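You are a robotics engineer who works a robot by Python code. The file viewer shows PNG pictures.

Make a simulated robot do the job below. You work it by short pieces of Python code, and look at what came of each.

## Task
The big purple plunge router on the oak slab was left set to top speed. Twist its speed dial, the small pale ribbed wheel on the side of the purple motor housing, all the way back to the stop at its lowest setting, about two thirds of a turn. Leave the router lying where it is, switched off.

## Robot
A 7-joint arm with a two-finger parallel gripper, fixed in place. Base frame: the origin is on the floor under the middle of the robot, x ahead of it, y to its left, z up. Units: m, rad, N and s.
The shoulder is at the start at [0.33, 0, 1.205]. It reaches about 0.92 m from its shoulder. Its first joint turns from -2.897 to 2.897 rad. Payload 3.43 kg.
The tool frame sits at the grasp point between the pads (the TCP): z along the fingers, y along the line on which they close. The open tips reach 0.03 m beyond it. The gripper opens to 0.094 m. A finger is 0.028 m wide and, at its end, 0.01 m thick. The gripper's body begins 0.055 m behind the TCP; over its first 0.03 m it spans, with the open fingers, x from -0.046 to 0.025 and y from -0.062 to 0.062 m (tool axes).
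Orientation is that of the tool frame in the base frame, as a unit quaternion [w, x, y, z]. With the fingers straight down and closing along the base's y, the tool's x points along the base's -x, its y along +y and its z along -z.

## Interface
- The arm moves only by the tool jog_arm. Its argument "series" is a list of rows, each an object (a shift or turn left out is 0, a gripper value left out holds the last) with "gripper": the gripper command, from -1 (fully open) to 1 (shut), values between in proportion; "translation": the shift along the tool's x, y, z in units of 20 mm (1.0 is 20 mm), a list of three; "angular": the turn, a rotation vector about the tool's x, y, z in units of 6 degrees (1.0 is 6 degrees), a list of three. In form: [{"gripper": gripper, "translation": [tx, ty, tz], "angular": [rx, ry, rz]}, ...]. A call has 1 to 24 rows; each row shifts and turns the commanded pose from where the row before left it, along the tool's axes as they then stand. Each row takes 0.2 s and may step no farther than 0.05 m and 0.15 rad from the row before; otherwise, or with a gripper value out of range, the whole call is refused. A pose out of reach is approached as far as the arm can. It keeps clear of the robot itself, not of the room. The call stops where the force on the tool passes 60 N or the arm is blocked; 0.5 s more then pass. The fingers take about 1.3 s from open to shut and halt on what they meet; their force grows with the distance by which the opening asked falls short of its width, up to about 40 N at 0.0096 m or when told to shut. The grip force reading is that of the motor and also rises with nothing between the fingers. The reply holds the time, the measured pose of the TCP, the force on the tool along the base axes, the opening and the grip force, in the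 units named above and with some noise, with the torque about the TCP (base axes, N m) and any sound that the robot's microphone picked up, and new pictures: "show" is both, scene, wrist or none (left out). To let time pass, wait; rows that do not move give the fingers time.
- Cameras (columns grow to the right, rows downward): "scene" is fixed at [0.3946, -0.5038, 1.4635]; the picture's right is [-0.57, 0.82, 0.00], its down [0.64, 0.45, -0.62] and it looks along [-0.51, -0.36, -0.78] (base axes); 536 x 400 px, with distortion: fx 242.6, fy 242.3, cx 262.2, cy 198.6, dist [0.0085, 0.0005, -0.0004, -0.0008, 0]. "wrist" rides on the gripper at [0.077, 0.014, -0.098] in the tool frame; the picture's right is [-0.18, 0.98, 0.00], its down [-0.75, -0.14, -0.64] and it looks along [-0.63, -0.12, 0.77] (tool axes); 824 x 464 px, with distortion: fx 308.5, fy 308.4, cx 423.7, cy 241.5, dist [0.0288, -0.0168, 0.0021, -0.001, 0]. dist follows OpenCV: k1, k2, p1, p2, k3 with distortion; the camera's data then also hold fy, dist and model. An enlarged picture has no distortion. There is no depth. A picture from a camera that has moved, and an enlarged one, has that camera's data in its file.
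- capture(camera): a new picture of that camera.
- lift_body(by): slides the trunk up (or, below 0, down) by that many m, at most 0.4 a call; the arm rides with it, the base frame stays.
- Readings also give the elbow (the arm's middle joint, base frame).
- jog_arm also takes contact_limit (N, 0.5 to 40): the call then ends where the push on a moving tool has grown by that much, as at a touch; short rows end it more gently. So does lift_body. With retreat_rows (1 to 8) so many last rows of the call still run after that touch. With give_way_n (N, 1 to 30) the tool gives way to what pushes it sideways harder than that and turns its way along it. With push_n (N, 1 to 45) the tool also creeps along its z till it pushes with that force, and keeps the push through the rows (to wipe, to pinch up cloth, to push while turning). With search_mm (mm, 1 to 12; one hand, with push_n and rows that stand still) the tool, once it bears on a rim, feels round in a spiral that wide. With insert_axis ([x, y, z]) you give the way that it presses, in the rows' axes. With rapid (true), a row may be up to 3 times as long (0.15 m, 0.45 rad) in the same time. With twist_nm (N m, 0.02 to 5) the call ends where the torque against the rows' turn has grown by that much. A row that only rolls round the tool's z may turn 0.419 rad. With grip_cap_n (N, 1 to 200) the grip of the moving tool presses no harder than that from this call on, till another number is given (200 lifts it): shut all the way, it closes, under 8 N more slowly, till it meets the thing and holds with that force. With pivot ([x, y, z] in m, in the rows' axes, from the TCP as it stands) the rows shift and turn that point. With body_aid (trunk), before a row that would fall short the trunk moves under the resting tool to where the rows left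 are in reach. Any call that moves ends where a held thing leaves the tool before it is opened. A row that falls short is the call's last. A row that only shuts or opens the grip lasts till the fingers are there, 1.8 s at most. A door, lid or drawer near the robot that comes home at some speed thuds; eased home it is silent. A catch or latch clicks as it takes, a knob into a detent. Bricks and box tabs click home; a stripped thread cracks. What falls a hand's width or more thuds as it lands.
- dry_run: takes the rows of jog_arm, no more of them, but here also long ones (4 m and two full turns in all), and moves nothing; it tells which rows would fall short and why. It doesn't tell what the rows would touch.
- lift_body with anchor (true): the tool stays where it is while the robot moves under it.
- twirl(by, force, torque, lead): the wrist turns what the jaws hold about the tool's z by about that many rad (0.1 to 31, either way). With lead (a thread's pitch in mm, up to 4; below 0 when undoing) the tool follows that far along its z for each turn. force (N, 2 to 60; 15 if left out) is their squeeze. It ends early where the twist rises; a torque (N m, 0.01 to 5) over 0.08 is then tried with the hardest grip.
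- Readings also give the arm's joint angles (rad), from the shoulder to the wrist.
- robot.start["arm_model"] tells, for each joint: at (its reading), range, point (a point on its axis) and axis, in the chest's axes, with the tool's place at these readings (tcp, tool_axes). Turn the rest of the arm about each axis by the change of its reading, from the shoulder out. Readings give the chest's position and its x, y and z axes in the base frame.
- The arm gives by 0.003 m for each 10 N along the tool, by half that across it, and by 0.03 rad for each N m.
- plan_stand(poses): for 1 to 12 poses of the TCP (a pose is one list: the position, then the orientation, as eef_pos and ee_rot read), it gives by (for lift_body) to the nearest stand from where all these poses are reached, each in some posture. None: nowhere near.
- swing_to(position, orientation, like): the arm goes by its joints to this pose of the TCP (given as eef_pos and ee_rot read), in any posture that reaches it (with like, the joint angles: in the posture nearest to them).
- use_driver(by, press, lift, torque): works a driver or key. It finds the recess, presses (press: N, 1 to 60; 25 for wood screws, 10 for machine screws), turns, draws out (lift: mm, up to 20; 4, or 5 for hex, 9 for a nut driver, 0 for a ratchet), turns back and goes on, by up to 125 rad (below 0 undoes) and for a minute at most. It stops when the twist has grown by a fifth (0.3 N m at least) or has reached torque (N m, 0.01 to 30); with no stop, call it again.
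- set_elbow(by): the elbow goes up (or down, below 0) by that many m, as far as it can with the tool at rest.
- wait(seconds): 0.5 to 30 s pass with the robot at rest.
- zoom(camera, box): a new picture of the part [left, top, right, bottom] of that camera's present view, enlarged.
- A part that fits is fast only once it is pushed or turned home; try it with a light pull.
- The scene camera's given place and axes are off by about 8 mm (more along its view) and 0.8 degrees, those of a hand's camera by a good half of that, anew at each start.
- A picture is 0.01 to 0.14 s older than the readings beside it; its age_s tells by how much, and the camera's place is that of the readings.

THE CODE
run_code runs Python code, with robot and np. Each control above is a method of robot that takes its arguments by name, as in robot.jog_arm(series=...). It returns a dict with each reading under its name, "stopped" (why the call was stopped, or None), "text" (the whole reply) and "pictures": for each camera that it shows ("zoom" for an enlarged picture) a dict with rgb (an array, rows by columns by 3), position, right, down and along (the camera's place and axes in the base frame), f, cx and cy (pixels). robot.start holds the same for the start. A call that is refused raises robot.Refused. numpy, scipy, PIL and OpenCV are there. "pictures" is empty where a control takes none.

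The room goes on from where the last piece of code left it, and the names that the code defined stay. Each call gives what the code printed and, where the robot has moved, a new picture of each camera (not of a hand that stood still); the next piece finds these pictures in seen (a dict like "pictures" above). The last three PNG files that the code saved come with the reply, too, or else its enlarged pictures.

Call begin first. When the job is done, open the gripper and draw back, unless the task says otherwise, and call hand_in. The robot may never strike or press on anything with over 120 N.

Request:
begin()

```text
The code runs in /workdir/runs/start0.
time: 0.0
eef_pos: [-0.019, -0.3685, 1.1209]
ee_rot: [0.0, -0.001, 1.0, 0.0]
ft_force: [-0.9, 0.1, 0.5]
torque: [0.02, 0.02, 0.03]
finger_gap: 0.094
gripper_force: 0.0
joint angles: [1.478, 1.934, 1.525, 1.902, 1.213, 1.494, -0.234]
elbow: [0.3221, -0.3445, 1.3408]
trunk travel left (down, up): [-0.4, 0.21]
chest position: [0.3304, 0.0001, 1.2049]
chest axes: [[1.0, 0.0004, 0.0], [-0.0004, 1.0, 0.0001], [0.0, -0.0001, 1.0]]
at 0 s; pictures: scene, wrist
```

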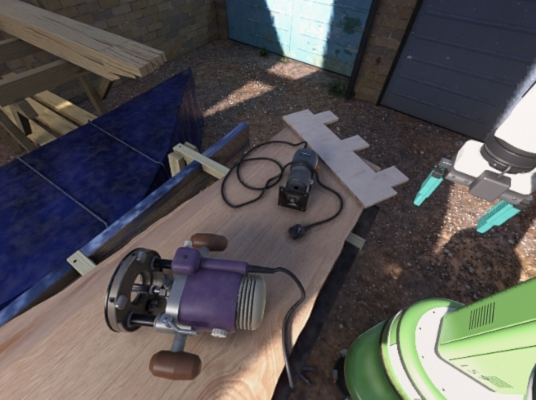

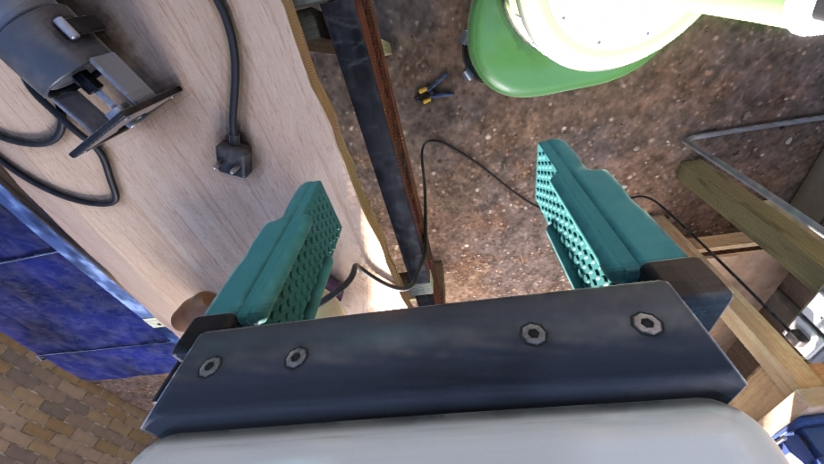

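```python
print(robot.start.keys())
print(robot.start['arm_model'])
for k,v in robot.start['pictures'].items():
    print(k,{a:b for a,b in v.items() if a!='rgb'})
r=robot.zoom(camera='scene',box=[90,220,290,390])
r=robot.zoom(camera='scene',box=[170,290,260,360])
```

```text
dict_keys(['stopped', 'text', 'time', 'eef_pos', 'ee_rot', 'ft_force', 'torque', 'finger_gap', 'gripper_force', 'joint angles', 'elbow', 'trunk travel left (down, up)', 'chest position', 'chest axes', 'pictures', 'arm_model'])
{'at': [1.47882, 1.93452, 1.52612, 1.90206, 1.21231, 1.49418, -0.23405], 'range': [[-2.86234, 2.86234], [-1.15192, 2.16421], [-2.56563, 2.56563], [0.03491, 2.56563], [-2.86234, 2.86234], [-2.00713, 2.00713], [-3.00197, 3.00197]], 'point': [[0.0, 0.0001, 0.1002], [0.0, 0.0001, 0.0002], [0.0095, -0.1035, 0.0398], [-0.0056, -0.348, 0.1338], [-0.1168, -0.3576, 0.1389], [-0.3488, -0.3689, 0.1219], [-0.3488, -0.3689, 0.0519]], 'axis': [[0.0, -0.0001, -1.0], [-0.9958, -0.0919, 0.0], [0.0858, -0.9306, 0.3558], [-0.0118, -0.3581, -0.9336], [-0.97, 0.2308, -0.0763], [-0.2315, -0.9728, 0.0002], [-0.0003, -0.0001, -1.0]], 'slides': [False, False, False, False, False, False, False], 'tcp': [-0.3488, -0.3689, -0.0831], 'tool_axes': [[-1.0, -0.0005, 0.0003], [-0.0005, 1.0, -0.0001], [-0.0003, -0.0001, -1.0]]}
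scene {'position': array([ 0.3946, -0.5038,  1.4635]), 'right': array([-0.5714,  0.8207,  0.    ]), 'down': array([ 0.6414,  0.4465, -0.6239]), 'along': array([-0.5121, -0.3565, -0.7815]), 'f': 242.6, 'cx': 262.2, 'cy': 198.6, 'fy': 242.3, 'dist': array([ 0.0085,  0.0005, -0.0004, -0.0008,  0.    ]), 'model': 'radial', 'age_s': 0.035}
wrist {'position': array([-0.0945, -0.3545,  1.2202]), 'right': array([1.825e-01, 9.832e-01, 1.000e-04]), 'down': array([ 0.7537, -0.14  ,  0.6421]), 'along': array([ 0.6314, -0.1172, -0.7666]), 'f': 308.5, 'cx': 423.7, 'cy': 241.5, 'fy': 308.4, 'dist': array([ 0.0288, -0.0168,  0.0021, -0.001 ,  0.    ]), 'model': 'radial', 'age_s': 0.024}
at 0 s; pictures: 002_zoom.png, 003_zoom.png
```

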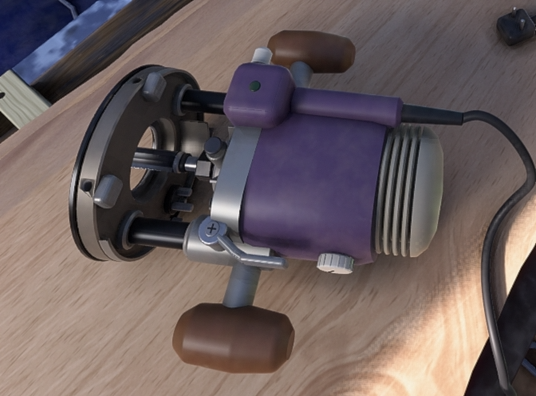

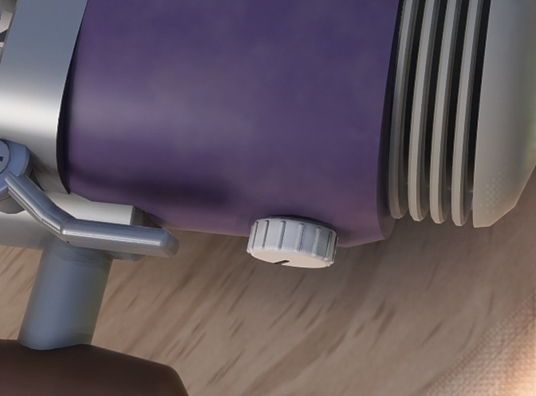

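```python
import cv2
from scipy.spatial.transform import Rotation as Rot
from PIL import Image
np.set_printoptions(precision=4,suppress=True)
def ray(p,u,v):
    f=p['f'];fy=p.get('fy',f)
    K=np.array([[f,0,p['cx']],[0,fy,p['cy']],[0,0,1]])
    d=np.array(p.get('dist',np.zeros(5)),float)
    x,y=cv2.undistortPoints(np.array([[[u,v]]],float),K,d)[0,0]
    r=np.array(p['along'])+x*np.array(p['right'])+y*np.array(p['down'])
    return np.array(p['position']),r/np.linalg.norm(r)
def proj(p,X):
    X=np.atleast_2d(X)-np.array(p['position'])
    f=p['f'];fy=p.get('fy',f)
    K=np.array([[f,0,p['cx']],[0,fy,p['cy']],[0,0,1]])
    d=np.array(p.get('dist',np.zeros(5)),float)
    C=np.stack([X@np.array(p['right']),X@np.array(p['down']),X@np.array(p['along'])],1)
    return cv2.projectPoints(C,np.zeros(3),np.zeros(3),K,d)[0][:,0]
def tri(rays):
    A=np.zeros((3,3));b=np.zeros(3)
    for o,d in rays:
        M=np.eye(3)-np.outer(d,d);A+=M;b+=M@o
    X=np.linalg.solve(A,b)
    return X,[float(np.linalg.norm(np.cross(X-o,d))) for o,d in rays]
def atz(r,z):
    o,d=r;return o+d*(z-o[2])/d[2]
def q2R(q): return Rot.from_quat([q[1],q[2],q[3],q[0]]).as_matrix()
def R2q(R):
    q=Rot.from_matrix(R).as_quat();return [float(q[3]),float(q[0]),float(q[1]),float(q[2])]
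S=robot.start['pictures']['scene'];W=robot.start['pictures']['wrist']
print(tri([ray(S,297,232),ray(W,232,158)]))
print(tri([ray(S,305,211),ray(W,181,88)]))
print(tri([ray(S,278,204),ray(W,72,155)]))
for z in (0.9,0.95,1.0,1.05):
    print(z,[atz(ray(S,*p),z) for p in [(219,332),(175,365),(209,242),(265,302),(125,290)]])
```

```text
(array([ 0.0327, -0.6303,  0.8421]), [0.0004319871367769057, 0.00043198713677676927])
(array([-0.0535, -0.6481,  0.8321]), [0.002650157180292209, 0.00265015718029234])
(array([-0.0108, -0.7321,  0.8944]), [0.023435753128130198, 0.023435753128129993])
0.9 [array([ 0.3653, -0.6325,  0.9   ]), array([ 0.4554, -0.6645,  0.9   ]), array([ 0.2229, -0.7917,  0.9   ]), array([ 0.2626, -0.588 ,  0.9   ]), array([ 0.4225, -0.8646,  0.9   ])]
0.95 [array([ 0.3679, -0.6211,  0.95  ]), array([ 0.45  , -0.6502,  0.95  ]), array([ 0.2381, -0.7662,  0.95  ]), array([ 0.2743, -0.5806,  0.95  ]), array([ 0.42  , -0.8326,  0.95  ])]
1.0 [array([ 0.3705, -0.6097,  1.    ]), array([ 0.4446, -0.636 ,  1.    ]), array([ 0.2534, -0.7406,  1.    ]), array([ 0.286 , -0.5731,  1.    ]), array([ 0.4176, -0.8006,  1.    ])]
1.05 [array([ 0.3731, -0.5983,  1.05  ]), array([ 0.4392, -0.6217,  1.05  ]), array([ 0.2686, -0.7151,  1.05  ]), array([ 0.2977, -0.5656,  1.05  ]), array([ 0.4151, -0.7686,  1.05  ])]
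at 0 s; pictures: none, as the robot has not moved
```

```python
state={'r':robot.start,'g':-1.0}
def pose():
    r=state['r'];return np.array(r['eef_pos']),q2R(r['ee_rot'])
def rows_to(p1,R1,p0=None,R0=None,step=0.03,astep=0.12,g=None):
    if p0 is None: p0,R0=pose()
    p1=np.array(p1,float)
    rv=Rot.from_matrix(R0.T@R1).as_rotvec()
    n=int(max(1,np.ceil(np.linalg.norm(p1-p0)/step),np.ceil(np.linalg.norm(rv)/astep)))
    rows=[];R=R0.copy()
    for i in range(n):
        t=R.T@(p1-p0)/n
        row={'translation':(t/0.02).tolist(),'angular':(rv/n/np.radians(6)).tolist()}
        if g is not None: row['gripper']=g
        rows.append(row);R=R@Rot.from_rotvec(rv/n).as_matrix()
    return rows
def brief(r):
    print({k:r[k] for k in ['stopped','time','eef_pos','ee_rot','ft_force','torque','finger_gap','gripper_force','joint angles','elbow'] if k in r})
def jog(rows,**kw):
    r=robot.jog_arm(series=rows,**kw);state['r']=r;return r
def goto(p,R,step=0.03,astep=0.12,g=None,**kw):
    rows=rows_to(p,R,step=step,astep=astep,g=g)
    for i in range(0,len(rows),24):
        r=jog(rows[i:i+24],**kw)
        if r['stopped']: break
    brief(r);return r
def frame(z,x):
    z=np.array(z,float);z/=np.linalg.norm(z);x=np.array(x,float);x-=z*(x@z);x/=np.linalg.norm(x)
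    return np.stack([x,np.cross(z,x),z],1)
def dry(p,R,p0=None,R0=None):
    rows=rows_to(p,R,p0,R0,step=0.1,astep=0.3)
    print(robot.dry_run(series=rows)['text'])
R1=frame([0,0,-1],[0,1,0])
dry([0.33,-0.58,1.12],R1)
R2=frame([0,0,-1],[0.85,0.5,0])
dry([0.42,-0.58,1.10],R2)
n=np.array([0.85*0.866,0.5*0.866,0.5])
R3=frame(-n,[0,0,1])
dry(np.array([0.366,-0.628,0.93])+0.12*n,R3)
```

```text
every row is in reach
would fall short: row 9 (row 9: joint 6, 7 at its end (1 is at the shoulder); short by 0.047 m and 0.244 rad; another posture of the arm reaches the last pose; with body_aid the robot looks for a place from which the rows are in reach)
every row is in reach
at 0 s; pictures: scene, wrist
```

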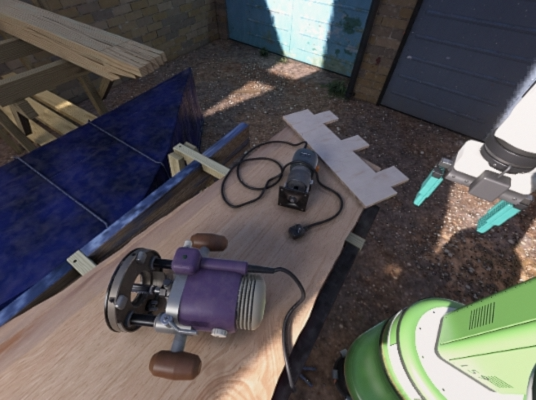

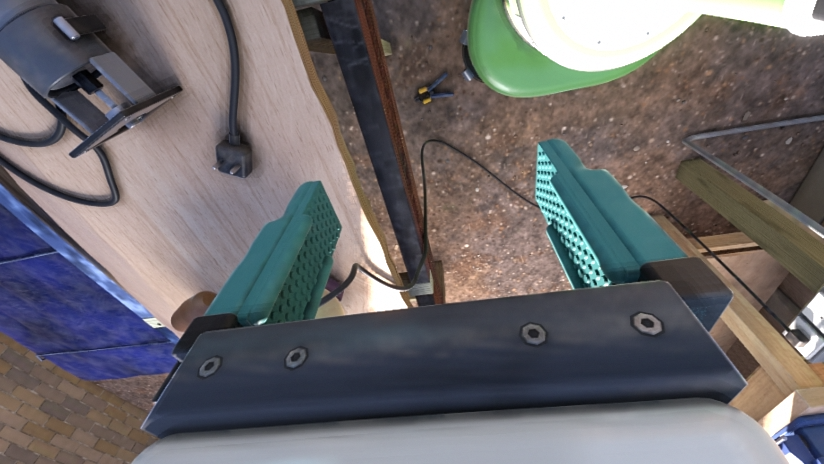

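```python
r=goto([0.36,-0.56,1.12],R1)
```

```text
{'stopped': None, 'time': 3.5, 'eef_pos': [0.3611, -0.5616, 1.1208], 'ee_rot': [0.0, 0.708, 0.706, -0.003], 'ft_force': [0.3, -0.2, 0.8], 'torque': [0.03, -0.03, -0.02], 'finger_gap': 0.094, 'gripper_force': 0.1, 'joint angles': [0.792, 1.714, 1.377, 1.684, 1.405, 1.742, 2.211], 'elbow': [0.5593, -0.2854, 1.2659]}
at 4 s; pictures: scene, wrist
```

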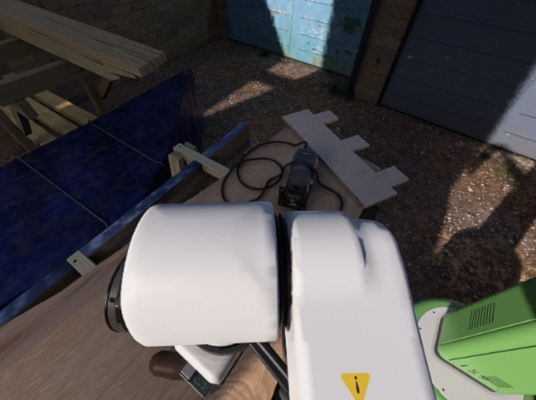

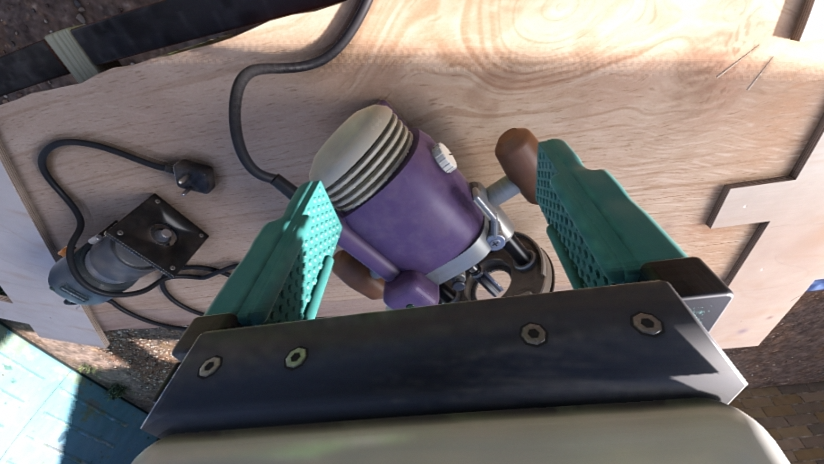

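```python
W1=seen['wrist']
z1=robot.zoom(camera='wrist',box=[405,130,485,190])['pictures']['zoom']
print({a:b for a,b in z1.items() if a!='rgb'},z1['rgb'].shape)
print(tri([ray(S,219,333.5),ray(W1,449,157)]))
print(tri([ray(S,175,365),ray(W1,518,160)]))
```

```text
{'position': array([ 0.3759, -0.4845,  1.2192]), 'right': array([ 0.9824, -0.1869, -0.0043]), 'down': array([-0.1401, -0.7516,  0.6446]), 'along': array([-0.1238, -0.6326, -0.7646]), 'f': 2370.1, 'cx': 248.1, 'cy': 856.0, 'age_s': 0.042} (460, 824, 3)
(array([ 0.3713, -0.6256,  0.9201]), [0.003081420148155395, 0.003081420148155353])
(array([ 0.4608, -0.6798,  0.8468]), [0.00029651468109568755, 0.0002965146810955419])
at 4 s; pictures: 010_zoom.png
```

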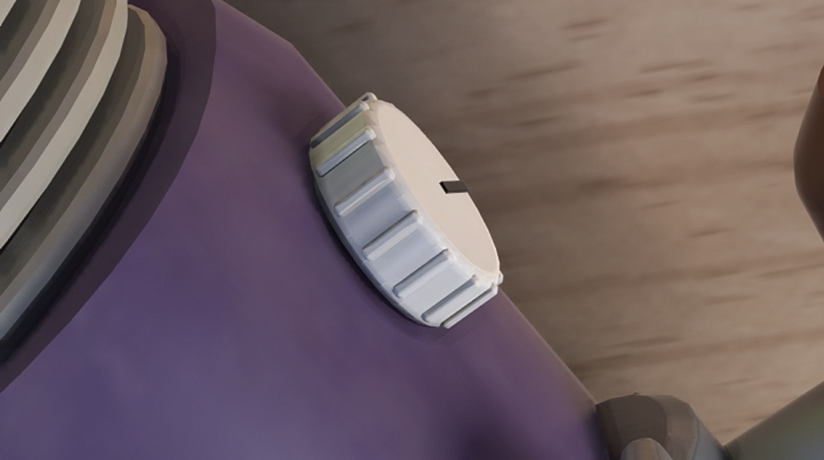

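```python
D=np.array([0.371,-0.626,0.92])
nh=np.array([0.85,0.52,0]);nh/=np.linalg.norm(nh)
def nel(e): e=np.radians(e);return nh*np.cos(e)+np.array([0,0,1])*np.sin(e)
for e,d in [(35,0.16),(20,0.14),(5,0.1),(5,0.0)]:
    print(e,d);dry(D+d*nel(e),frame(-nel(e),[0,0,1]))
for px in [(275,395),(290,350),(310,310),(340,255),(362,212)]:
    print(atz(ray(S,*px),0.83))
for px in [(340,3),(200,45),(100,72),(10,100),(780,30),(730,185),(710,225)]:
    print(atz(ray(W1,*px),0.83))
```

```text
35 0.16
every row is in reach
20 0.14
every row is in reach
5 0.1
every row is in reach
5 0.0
every row is in reach
[ 0.3823 -0.4805  0.83  ]
[ 0.2983 -0.4952  0.83  ]
[ 0.1988 -0.4978  0.83  ]
[ 0.0213 -0.4966  0.83  ]
[-0.1578 -0.4994  0.83  ]
[ 0.2894 -0.4862  0.83  ]
[ 0.1299 -0.4924  0.83  ]
[ 0.0024 -0.4936  0.83  ]
[-0.1335 -0.4947  0.83  ]
[ 0.734  -0.5891  0.83  ]
[ 0.7573 -0.7822  0.83  ]
[ 0.757  -0.8541  0.83  ]
at 4 s; pictures: scene, wrist
```

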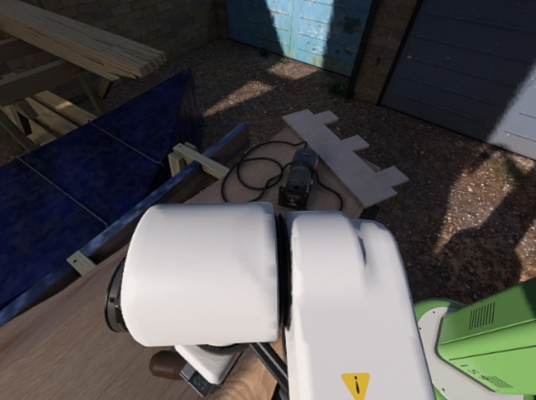

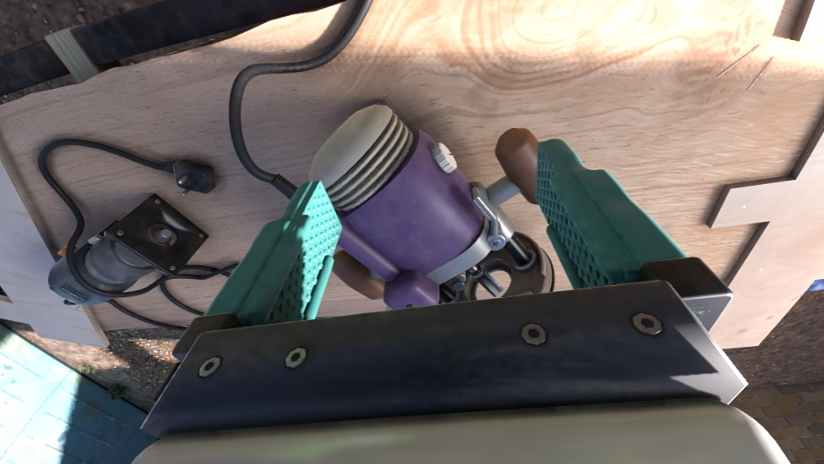

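```python
r=goto(D+0.17*nel(40),frame(-nel(35),[0,0,1]))
```

```text
{'stopped': None, 'time': 7.8, 'eef_pos': [0.4807, -0.5573, 1.0289], 'ee_rot': [-0.442, -0.241, 0.855, -0.125], 'ft_force': [-0.1, -0.1, -0.7], 'torque': [-0.03, 0.03, 0.01], 'finger_gap': 0.094, 'gripper_force': 0.0, 'joint angles': [0.264, 1.33, 1.389, 1.751, 1.187, 1.021, 0.735], 'elbow': [0.6689, -0.1305, 1.1197]}
at 8 s; pictures: scene, wrist
```

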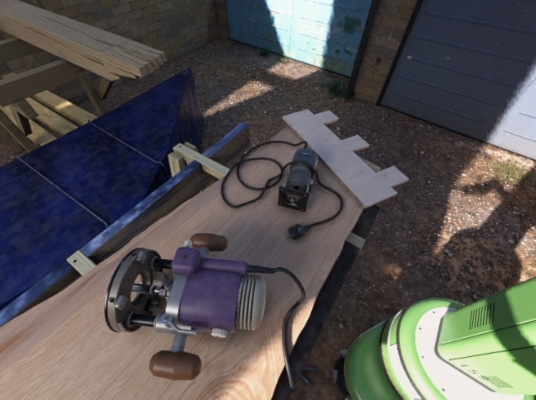

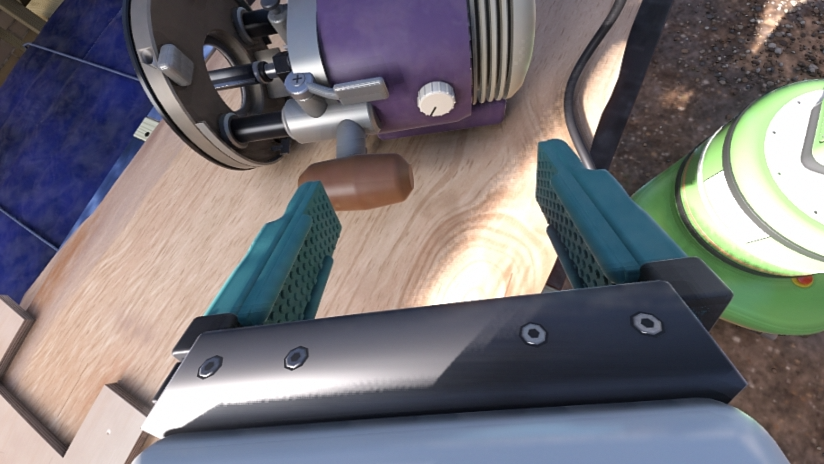

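```python
W2=seen['wrist']
z2=robot.zoom(camera='wrist',box=[386,70,486,130])['pictures']['zoom']
print({a:b for a,b in z2.items() if a!='rgb'},z2['rgb'].shape)
print(tri([ray(W2,436.5,103),ray(W1,449,157)]))
r=goto(D+0.11*nel(20)+[0,0,0.02],frame(-nel(20),[0,0,1]))
W3=robot.capture(camera='wrist')['pictures']['wrist']
u,v=proj(W3,D)[0];print(u,v)
z3=robot.zoom(camera='wrist',box=[int(u-60),int(v-34),int(u+60),int(v+34)])['pictures']['zoom']
```

```text
{'position': array([ 0.5044, -0.5259,  1.1477]), 'right': array([-0.4205,  0.8951, -0.1485]), 'down': array([ 0.8927,  0.3788, -0.2444]), 'along': array([-0.1624, -0.2354, -0.9583]), 'f': 2380.7, 'cx': 316.9, 'cy': 1319.0, 'age_s': 0.016} (460, 824, 3)
(array([ 0.3745, -0.6082,  0.9562]), [0.0001502901738900383, 0.00015029017389020814])
{'stopped': None, 'time': 9.0, 'eef_pos': [0.4606, -0.5713, 0.9769], 'ee_rot': [-0.553, -0.223, 0.788, -0.153], 'ft_force': [0.5, -0.6, 0.0], 'torque': [0.02, -0.01, 0.0], 'finger_gap': 0.094, 'gripper_force': 0.1, 'joint angles': [0.283, 1.093, 1.349, 1.653, 1.114, 0.958, 0.972], 'elbow': [0.6421, -0.1295, 1.0381]}
426.5856081246172 153.45074474646196
at 9 s; pictures: scene, wrist, 018_zoom.png, 021_zoom.png
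```

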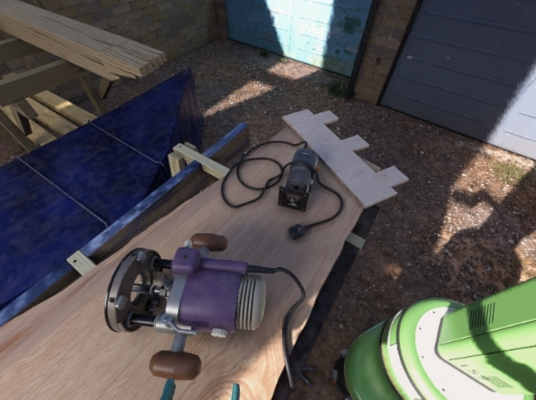

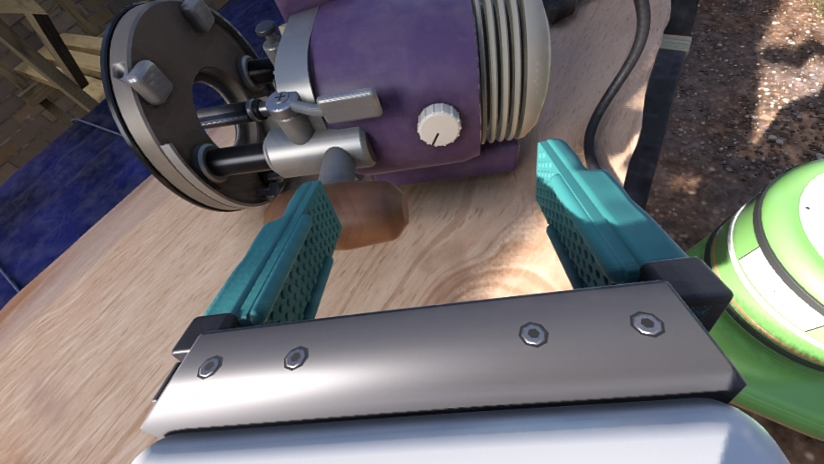

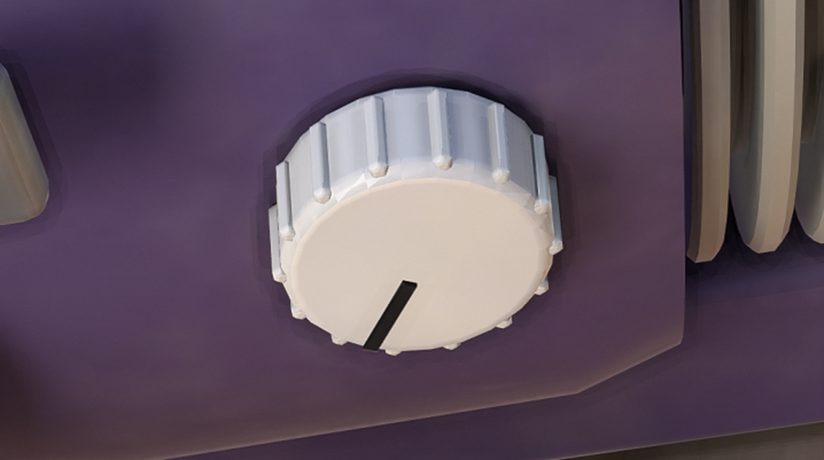

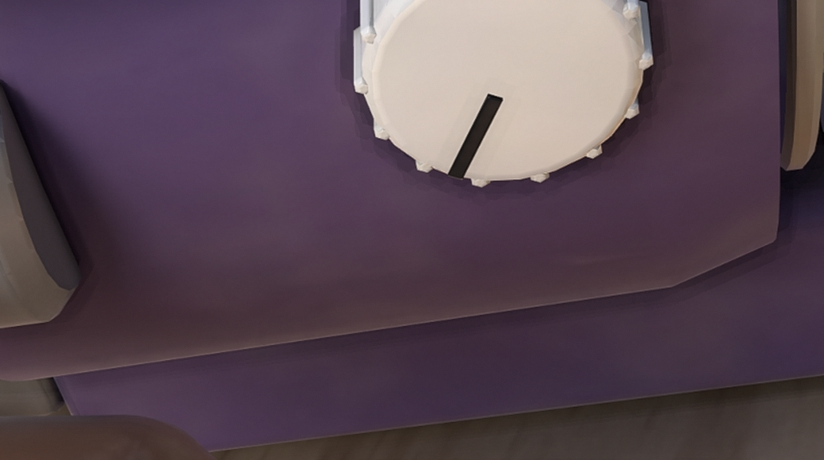

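```python
print('inner',tri([ray(z1,443,187),ray(z2,410,282),ray(z3,495,95)]))
print('outer',tri([ray(z1,467,187),ray(z2,371,349),ray(z3,456,176)]))
z3b=robot.zoom(camera='wrist',box=[385,93,495,155])['pictures']['zoom']
print({a:b for a,b in z3b.items() if a!='rgb'})
```

```text
inner (array([ 0.3744, -0.6102,  0.9477]), [0.0008280130176832854, 0.002044447684041757, 0.001456247899447497])
outer (array([ 0.3773, -0.6144,  0.9392]), [0.0006741142106519591, 0.002089973467934745, 0.0015418869723407413])
{'position': array([ 0.509 , -0.5254,  1.0829]), 'right': array([-0.4564,  0.8741, -0.1663]), 'down': array([ 0.8077,  0.3286, -0.4896]), 'along': array([-0.3733, -0.3578, -0.8559]), 'f': 2298.2, 'cx': 290.6, 'cy': 1103.8, 'age_s': 0.027}
at 9 s; pictures: 023_zoom.png
```

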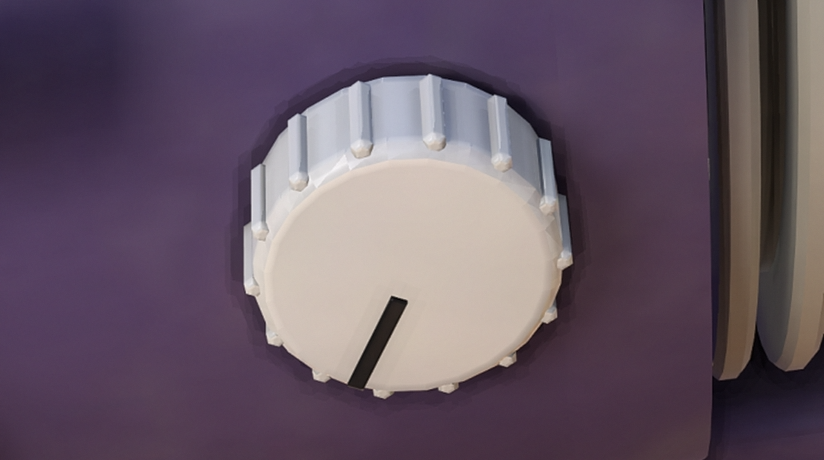

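```python
from scipy.optimize import least_squares
t3=np.array([(362,148),(435,141),(502,162),(548,205),(565,260),(550,314),(507,360),(448,387),(383,393),(321,375),(274,338),(251,287),(260,230),(299,182)],float)
t2=np.array([(378,170),(443,162),(501,176),(542,207),(555,247),(541,287),(504,322),(451,345),(393,353),(339,340),(298,314),(279,275),(287,233),(322,196)],float)
def basis(az,el):
    n=np.array([np.cos(az)*np.cos(el),np.sin(az)*np.cos(el),np.sin(el)])
    e1=np.array([-np.sin(az),np.cos(az),0]) # right as seen from the front
    e2=np.cross(n,e1) # up
    return n,e1,e2
def ribs(x,back=0):
    C=x[:3];n,e1,e2=basis(x[3],x[4]);a=x[6]+np.arange(14)*2*np.pi/14 # clockwise from up
    return C-back*n+x[5]*(np.outer(np.sin(a),e1)+np.outer(np.cos(a),e2))
x0=np.array([0.374,-0.61,0.95,0.55,0.2,0.013,-0.2])
for name,obs in [('both',[(z2,t2),(z3b,t3)])]:
    s=least_squares(lambda x:np.concatenate([(proj(p,ribs(x))-t).ravel() for p,t in obs]),x0)
    print(name,s.x,np.degrees(s.x[3:5]),np.sqrt(np.mean(s.fun**2)))
xf=s.x
for p,t in [(z2,t2),(z3b,t3)]:
    s=least_squares(lambda x:(proj(p,ribs(np.r_[x[:5],xf[5],x[5]]))-t).ravel(),np.r_[xf[:5],xf[6]])
    print(s.x,np.degrees(s.x[3:6]),np.sqrt(np.mean(s.fun**2)))
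print(proj(z1,ribs(xf)))
im=z1['rgb'].copy()
for u,v in proj(z1,ribs(xf)): cv2.circle(im,(int(u),int(v)),3,(255,0,0),-1)
Image.fromarray(im).save('a.png')
```

```text
both [ 0.3628 -0.6166  0.9371  0.4945 -0.0074  0.0144 -0.1579] [28.3347 -0.423 ] 4.283148714220312
[ 0.3617 -0.6165  0.9359  0.4961 -0.0056 -0.1599] [28.4234 -0.3231 -9.1611] 0.6661911939132155
[ 0.3637 -0.6166  0.9377  0.4897 -0.0088 -0.1576] [28.0602 -0.5028 -9.0289] 0.6141089396364413
[[366.1479 283.4035]
 [334.2092 244.2692]
 [305.375  199.6193]
 [286.0825 159.3866]
 [280.3427 132.2622]
 [288.8102 123.4078]
 [309.0646 133.6496]
 [336.6608 160.0556]
 [366.2959 197.161 ]
 [392.7101 238.1721]
 [411.292  275.9014]
 [418.5641 303.5429]
 [412.7149 315.5403]
 [394.1963 308.7031]]
at 9 s; pictures: a.png
```

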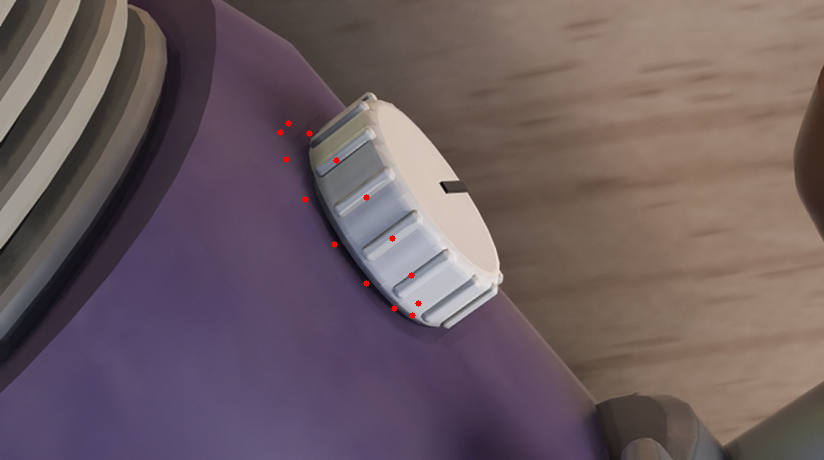

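```python
C0=np.array([0.368,-0.614,0.943]);n,e1,e2=basis(np.radians(28.3),0)
def loc(X): d=np.array(X)-C0;return np.array([d@n,d@e1,d@e2])
def crop(p,box,s=4):
    l,t,r_,b=box
    return cv2.resize(p['rgb'][t:b,l:r_],None,fx=s,fy=s,interpolation=cv2.INTER_CUBIC)
Image.fromarray(crop(W2,(270,50,470,230),5)).save('a.png')
Image.fromarray(crop(W3,(250,70,470,260),5)).save('b.png')
Image.fromarray(crop(W1,(410,110,570,260),6)).save('c.png')
for nm,rs in [('knob',[ray(S,175,365),ray(W2,356,182),ray(W1,522,166)]),('levertip',[ray(S,196,333),ray(W2,385,87),ray(W3,379,101),ray(W1,475,197)]),('screw',[ray(S,170,320),ray(W2,299,81),ray(W3,283,100),ray(W1,496,243)])]:
    X,e=tri(rs);print(nm,X,loc(X),e)
```

```text
knob [ 0.4477 -0.6512  0.9281] [ 0.0525 -0.0705 -0.0149] [0.006763446315271765, 0.0037385488999331687, 0.005765096544040036]
levertip [ 0.3911 -0.6407  0.9771] [ 0.0077 -0.0345  0.0341] [0.006867679391526849, 0.004011947165078129, 0.004169480967768625, 0.0016306093862186678]
screw [ 0.4064 -0.6995  0.9777] [-0.0067 -0.0935  0.0347] [0.0018322607609034395, 0.00205574228425268, 0.0019479289405656612, 0.002904764747571718]
at 9 s; pictures: a.png, b.png, c.png
```

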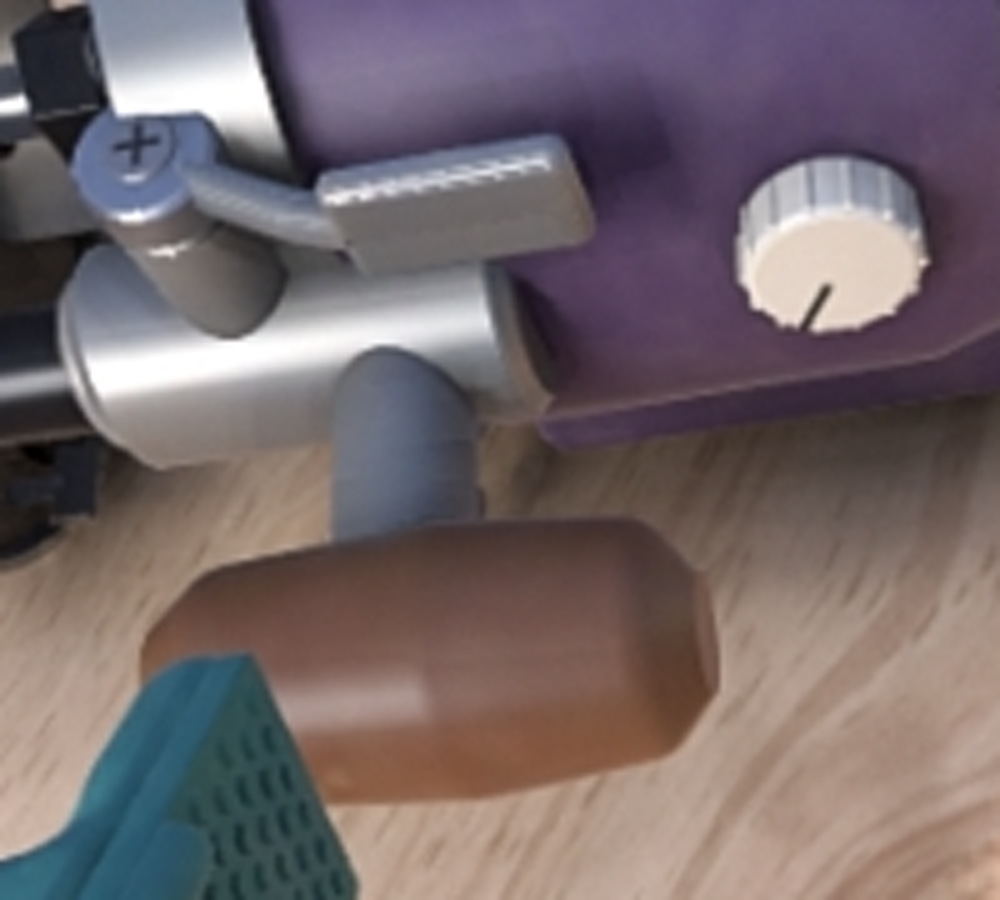

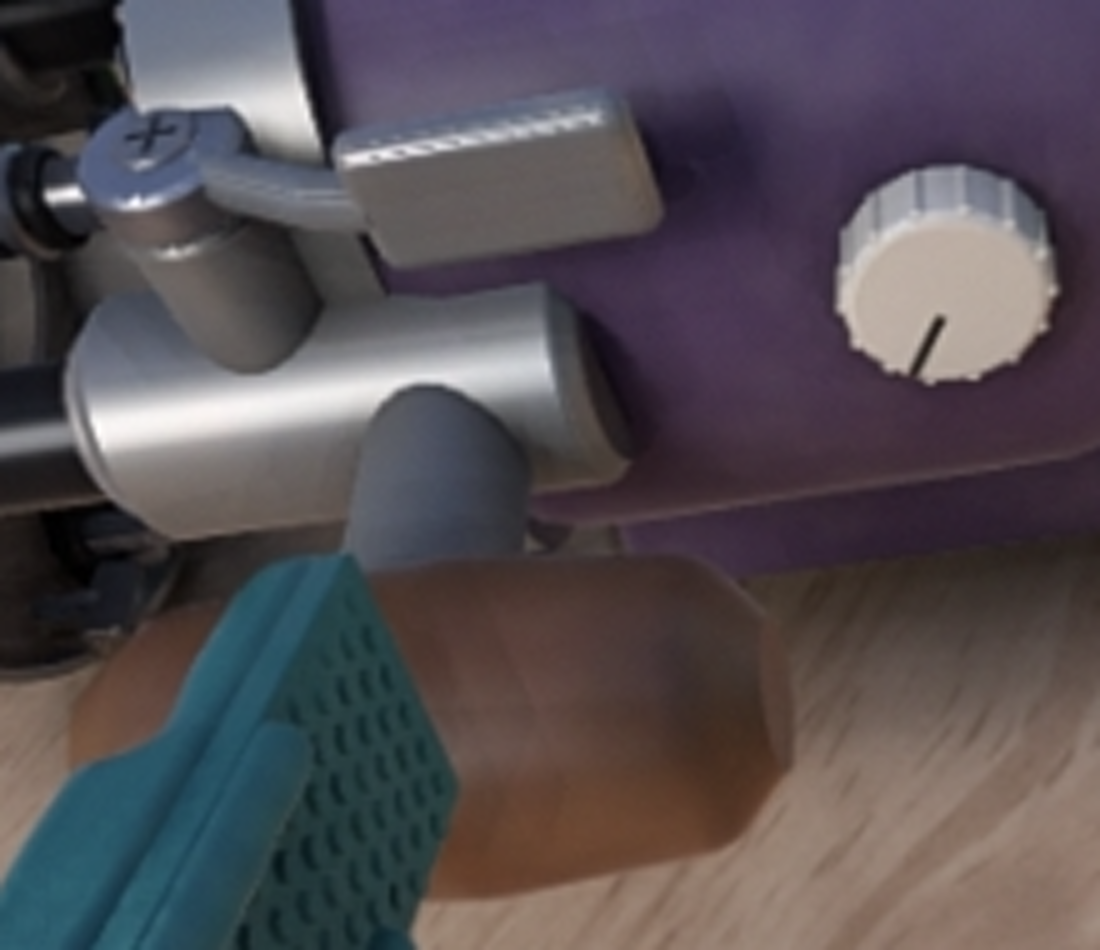

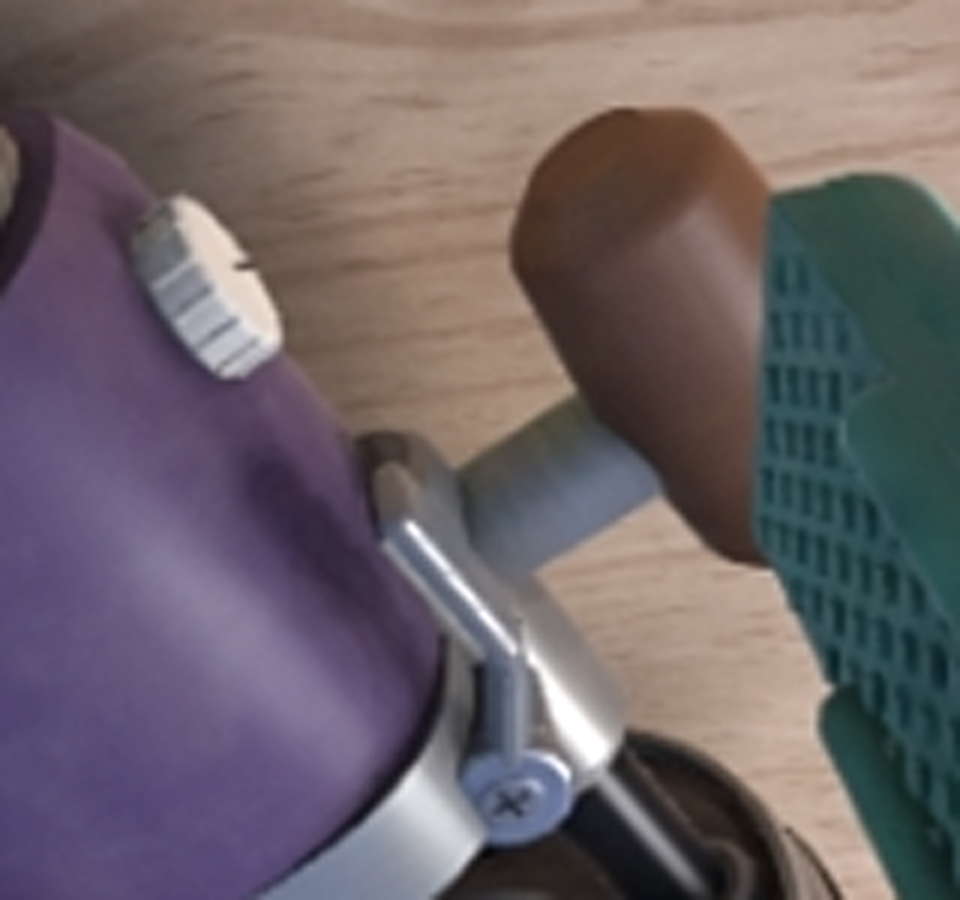

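```python
def Rroll(deg): # roll about tool z; positive = clockwise as seen facing the dial
    return frame(-n,[0,0,1])@Rot.from_rotvec([0,0,np.radians(deg)]).as_matrix()
views={}
def look(name,X=None,w=110):
    X=C0 if X is None else X
    robot.wait(seconds=0.5)
    r=robot.capture(camera='wrist');p=r['pictures']['wrist']
    u,v=proj(p,X)[0];h=w*464/824
    l=int(np.clip(u-w/2,0,824-w));t=int(np.clip(v-h/2,0,464-h))
    rz=robot.zoom(camera='wrist',box=[l,t,l+w,t+int(h)])
    views[name]=dict(full=p,z=rz['pictures']['zoom'],r=r,rz=rz)
    return views[name]
goto(C0+0.14*n+0.034*e2,frame(-nel(20),[0,0,1]))
P=C0+0.14*n+0.01*e2
goto(P,Rroll(0))
v=look('r0');print(v['r'].keys(),v['rz']['text'])
dry(P,Rroll(90));dry(P,Rroll(-90))
```

```text
{'stopped': None, 'time': 9.9, 'eef_pos': [0.4888, -0.5473, 0.9776], 'ee_rot': [-0.552, -0.221, 0.789, -0.156], 'ft_force': [-0.1, 0.0, -0.7], 'torque': [-0.01, 0.02, 0.0], 'finger_gap': 0.094, 'gripper_force': 0.1, 'joint angles': [0.204, 1.084, 1.344, 1.672, 1.087, 1.016, 1.011], 'elbow': [0.6459, -0.1024, 1.0384]}
{'stopped': None, 'time': 10.8, 'eef_pos': [0.4922, -0.5483, 0.9526], 'ee_rot': [0.685, 0.174, -0.685, 0.177], 'ft_force': [-0.7, 0.5, -0.1], 'torque': [0.03, -0.04, 0.01], 'finger_gap': 0.094, 'gripper_force': 0.0, 'joint angles': [0.284, 0.871, 1.159, 1.414, 0.855, 1.187, 1.354], 'elbow': [0.6003, -0.1142, 0.9766]}
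dict_keys(['stopped', 'text', 'taken', 'pictures']) 7.50 times; it has an f, cx and cy of its own
every row is in reach
every row is in reach
at 11 s; pictures: scene, wrist, 028_zoom.png
```

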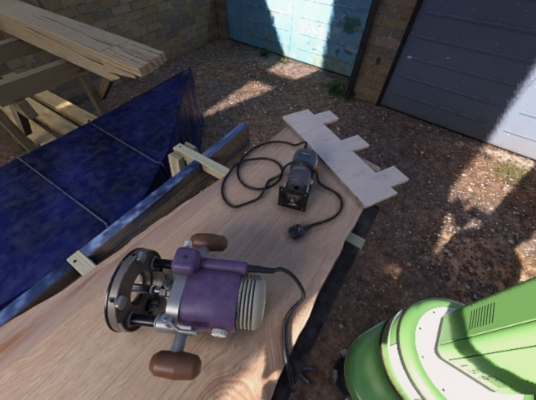

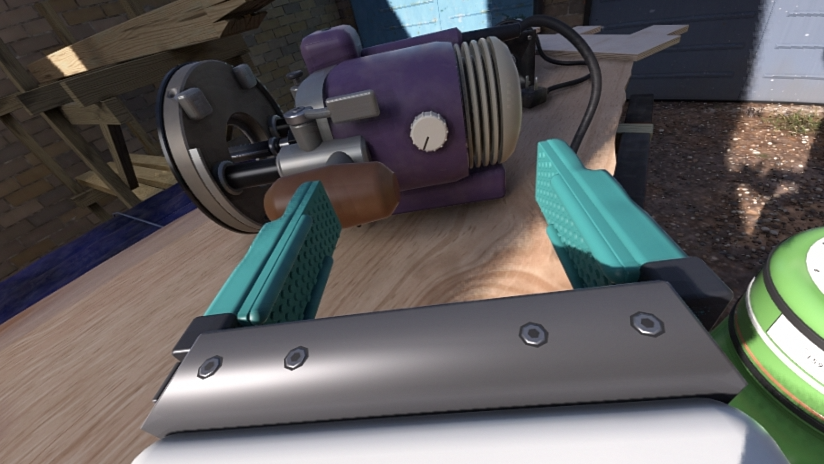

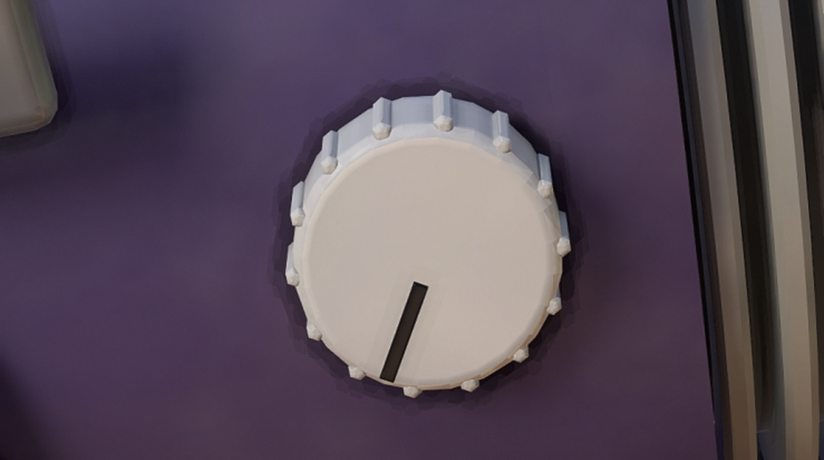

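```python
goto(P+0.01*e2,Rroll(80),astep=0.14)
v=look('r80')
Image.fromarray(v['full']['rgb']).save('a.png')
Image.fromarray(v['z']['rgb']).save('b.png')
goto(P+0.01*e2,Rroll(-80),astep=0.14)
v=look('r-80')
Image.fromarray(v['z']['rgb']).save('c.png')
```

```text
{'stopped': None, 'time': 13.6, 'eef_pos': [0.4931, -0.5485, 0.9635], 'ee_rot': [-0.417, 0.308, 0.637, -0.571], 'ft_force': [0.1, -0.2, 0.5], 'torque': [-0.02, 0.01, -0.03], 'finger_gap': 0.094, 'gripper_force': 0.1, 'joint angles': [0.363, 0.752, 0.92, 1.452, 1.049, 1.318, 2.621], 'elbow': [0.5727, -0.1257, 0.9476]}
{'stopped': None, 'time': 18.5, 'eef_pos': [0.4892, -0.5473, 0.9628], 'ee_rot': [0.636, 0.575, -0.413, -0.307], 'ft_force': [-0.9, 0.5, -0.4], 'torque': [0.0, 0.0, -0.03], 'finger_gap': 0.094, 'gripper_force': 0.0, 'joint angles': [0.25, 1.072, 1.415, 1.386, 0.548, 1.063, 0.12], 'elbow': [0.6384, -0.1165, 1.036]}
at 19 s; pictures: scene, wrist, a.png, b.png, c.png
```

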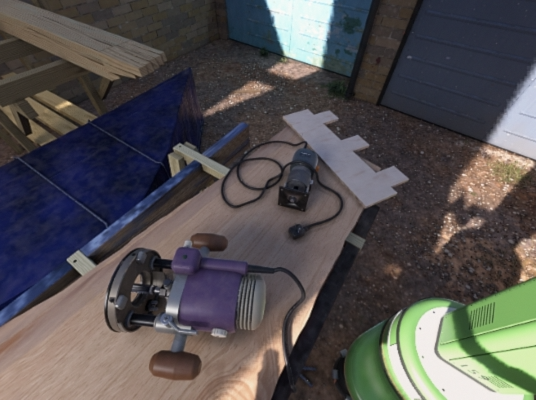

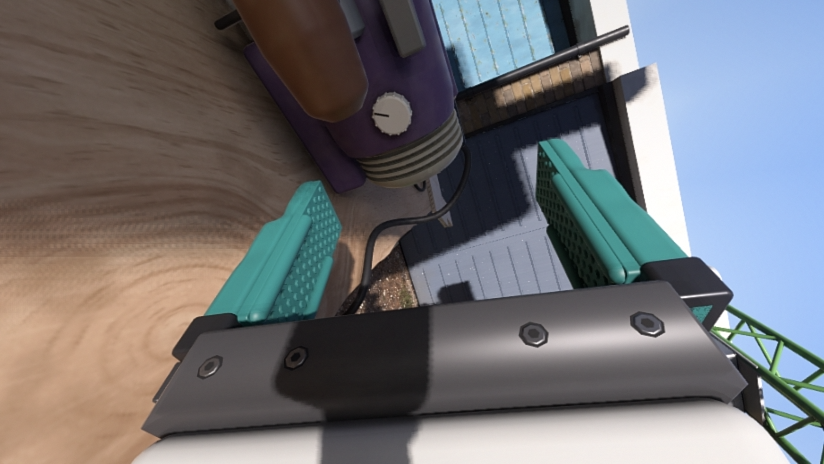

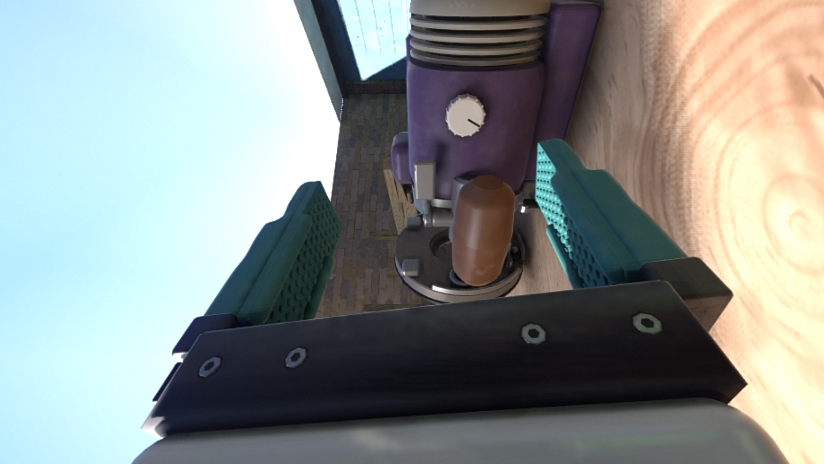

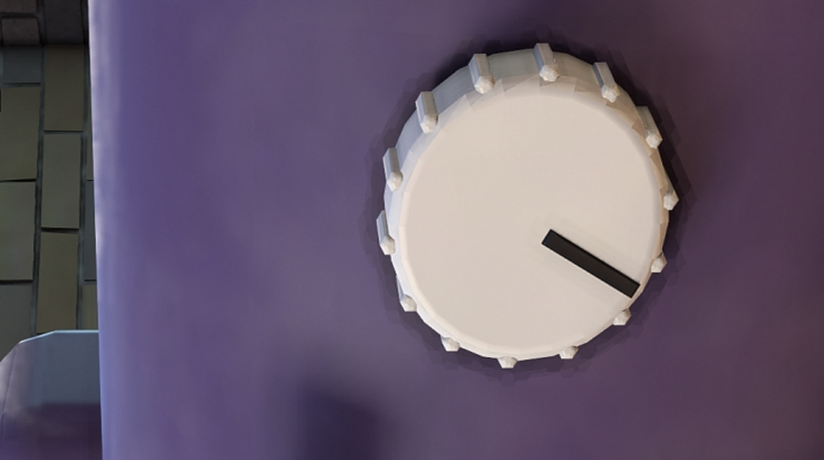

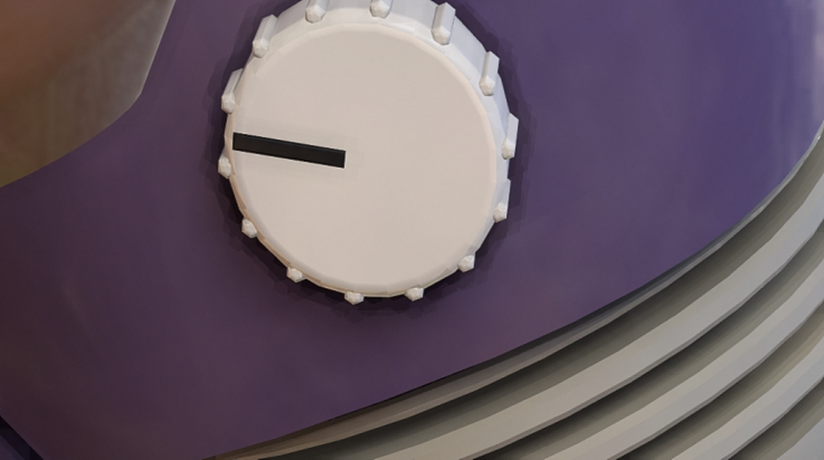

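```python
tr0=np.array([(381,131),(444,123),(502,144),(545,188),(563,246),(554,307),(520,355),(470,386),(411,392),(357,373),(314,332),(293,277),(297,216),(329,166)],float)
tr80=np.array([(388,245),(395,181),(429,124),(484,85),(548,73),(609,92),(653,139),(670,201),(658,264),(622,318),(568,352),(507,362),(450,344),(408,304)],float)
trm=np.array([(488,86),(508,150),(500,213),(466,263),(415,293),(354,297),(295,274),(249,228),(225,167),(229,103),(262,48),(315,13),(380,8),(442,33)],float)
t1=np.full((14,2),np.nan)
for i,p in {0:(447,256),1:(413,217),2:(388,173),3:(371,134),5:(370,97),13:(476,282),12:(497,290),11:(502,277)}.items(): t1[i]=p
obs=[(z1,t1),(z2,t2),(z3b,t3),(views['r0']['z'],tr0),(views['r80']['z'],tr80),(views['r-80']['z'],trm)]
def corr(p,h,e=None):
    M=np.stack([p['right'],p['down'],p['along']],1)
    U,_,Vt=np.linalg.svd(M);M=U@Vt
    q=dict(p);q['position']=np.array(p['position'])+M@h[:3]
    M=M@Rot.from_rotvec(h[3:6]).as_matrix()
    if e is not None:
        q['position']=q['position']+e[:3];M=Rot.from_rotvec(e[3:]).as_matrix()@M
    q['right'],q['down'],q['along']=M.T
    return q
def res(x):
    h=x[7:13];out=[h[:3]/0.004,h[3:]/0.007]
    for k,(p,t) in enumerate(obs):
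        e=x[13+6*k:19+6*k]
        d=(proj(corr(p,h,e),ribs(x[:7]))-t).ravel()
        out+= [d[~np.isnan(d)]/1.0,e[:3]/0.0004,e[3:]/0.0015]
    return np.concatenate(out)
s=least_squares(res,np.r_[xf,np.zeros(6+6*len(obs))],x_scale=0.001)
x=s.x;cov=np.linalg.inv(s.jac.T@s.jac);sd=np.sqrt(np.diag(cov))
print(x[:7],np.degrees(x[3:5]),sd[:7]);print(x[7:13],sd[7:13]);print(x[13:].reshape(-1,6));print(2*s.cost,len(s.fun))
```

```text
[ 0.3675 -0.6198  0.9349  0.5016  0.0001  0.0144 -0.1433] [28.7391  0.0067] [0.0004 0.0004 0.0004 0.0033 0.0031 0.0001 0.0039]
[-0.0006  0.0025  0.0005 -0.0073 -0.0156  0.    ] [0.0007 0.0011 0.0021 0.0029 0.0031 0.0039]
[[ 0.0001  0.0001 -0.0002  0.0008 -0.     -0.0005]
 [ 0.0002 -0.0003  0.0006 -0.0012 -0.      0.0008]
 [-0.0001 -0.0001  0.0002 -0.0002  0.0003  0.0005]
 [-0.0001 -0.0001 -0.0001 -0.0005 -0.0001  0.    ]
 [ 0.0003 -0.     -0.0003  0.0003 -0.0012  0.0008]
 [-0.0004  0.0004 -0.0001  0.001   0.0005 -0.0011]]
111.31364177867279 198
at 19 s; pictures: none, as the robot has not moved
```

```python
H=x[7:13].copy();XD=x[:7].copy();C0=XD[:3].copy();n,e1,e2=basis(XD[3],0)
E=x[13:].reshape(-1,6)
Z=[corr(p,H,E[k]) for k,(p,t) in enumerate(obs)]
F=[corr(p,H,E[k]) for k,p in enumerate([W1,W2,W3,views['r0']['full'],views['r80']['full'],views['r-80']['full']])]
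def T(name,lst,cams):
    X,e=tri([ray(cams[k],u,v) for k,u,v in lst]);print(name,loc(X),np.array(e));return X
T('ptr inner',[(0,443,187),(1,410,282),(2,399,298),(3,421,284),(4,547,237),(5,345,159)],Z)
T('ptr outer',[(0,467,187),(1,371,349),(2,356,387),(3,386,379),(4,636,291),(5,233,141)],Z)
T('rib1 back',[(0,366,252),(1,437,90),(2,430,76),(3,442,93)],Z)
T('rib0 back',[(0,397,291),(1,373,99),(2,359,84),(3,381,100)],Z)
for k in (3,4,5):
    p=F[k];u,v=proj(p,C0)[0]
    box=(int(u-170),0,int(u+110),300)
    Image.fromarray(crop(p,box,3)).save('abc'[k-3]+'.png');print(box)
```

```text
ptr inner [ 0.001  -0.001  -0.0019] [0.0002 0.0001 0.0001 0.0001 0.0002 0.    ]
ptr outer [ 0.0011 -0.0067 -0.0115] [0.0001 0.0002 0.     0.0001 0.0001 0.    ]
rib1 back [-0.0077  0.0045  0.0144] [0.0005 0.0002 0.0002 0.0001]
rib0 back [-0.0077 -0.0019  0.0148] [0.0004 0.0001 0.0001 0.0002]
(259, 0, 539, 300)
(295, 0, 575, 300)
(221, 0, 501, 300)
at 19 s; pictures: a.png, b.png, c.png
```

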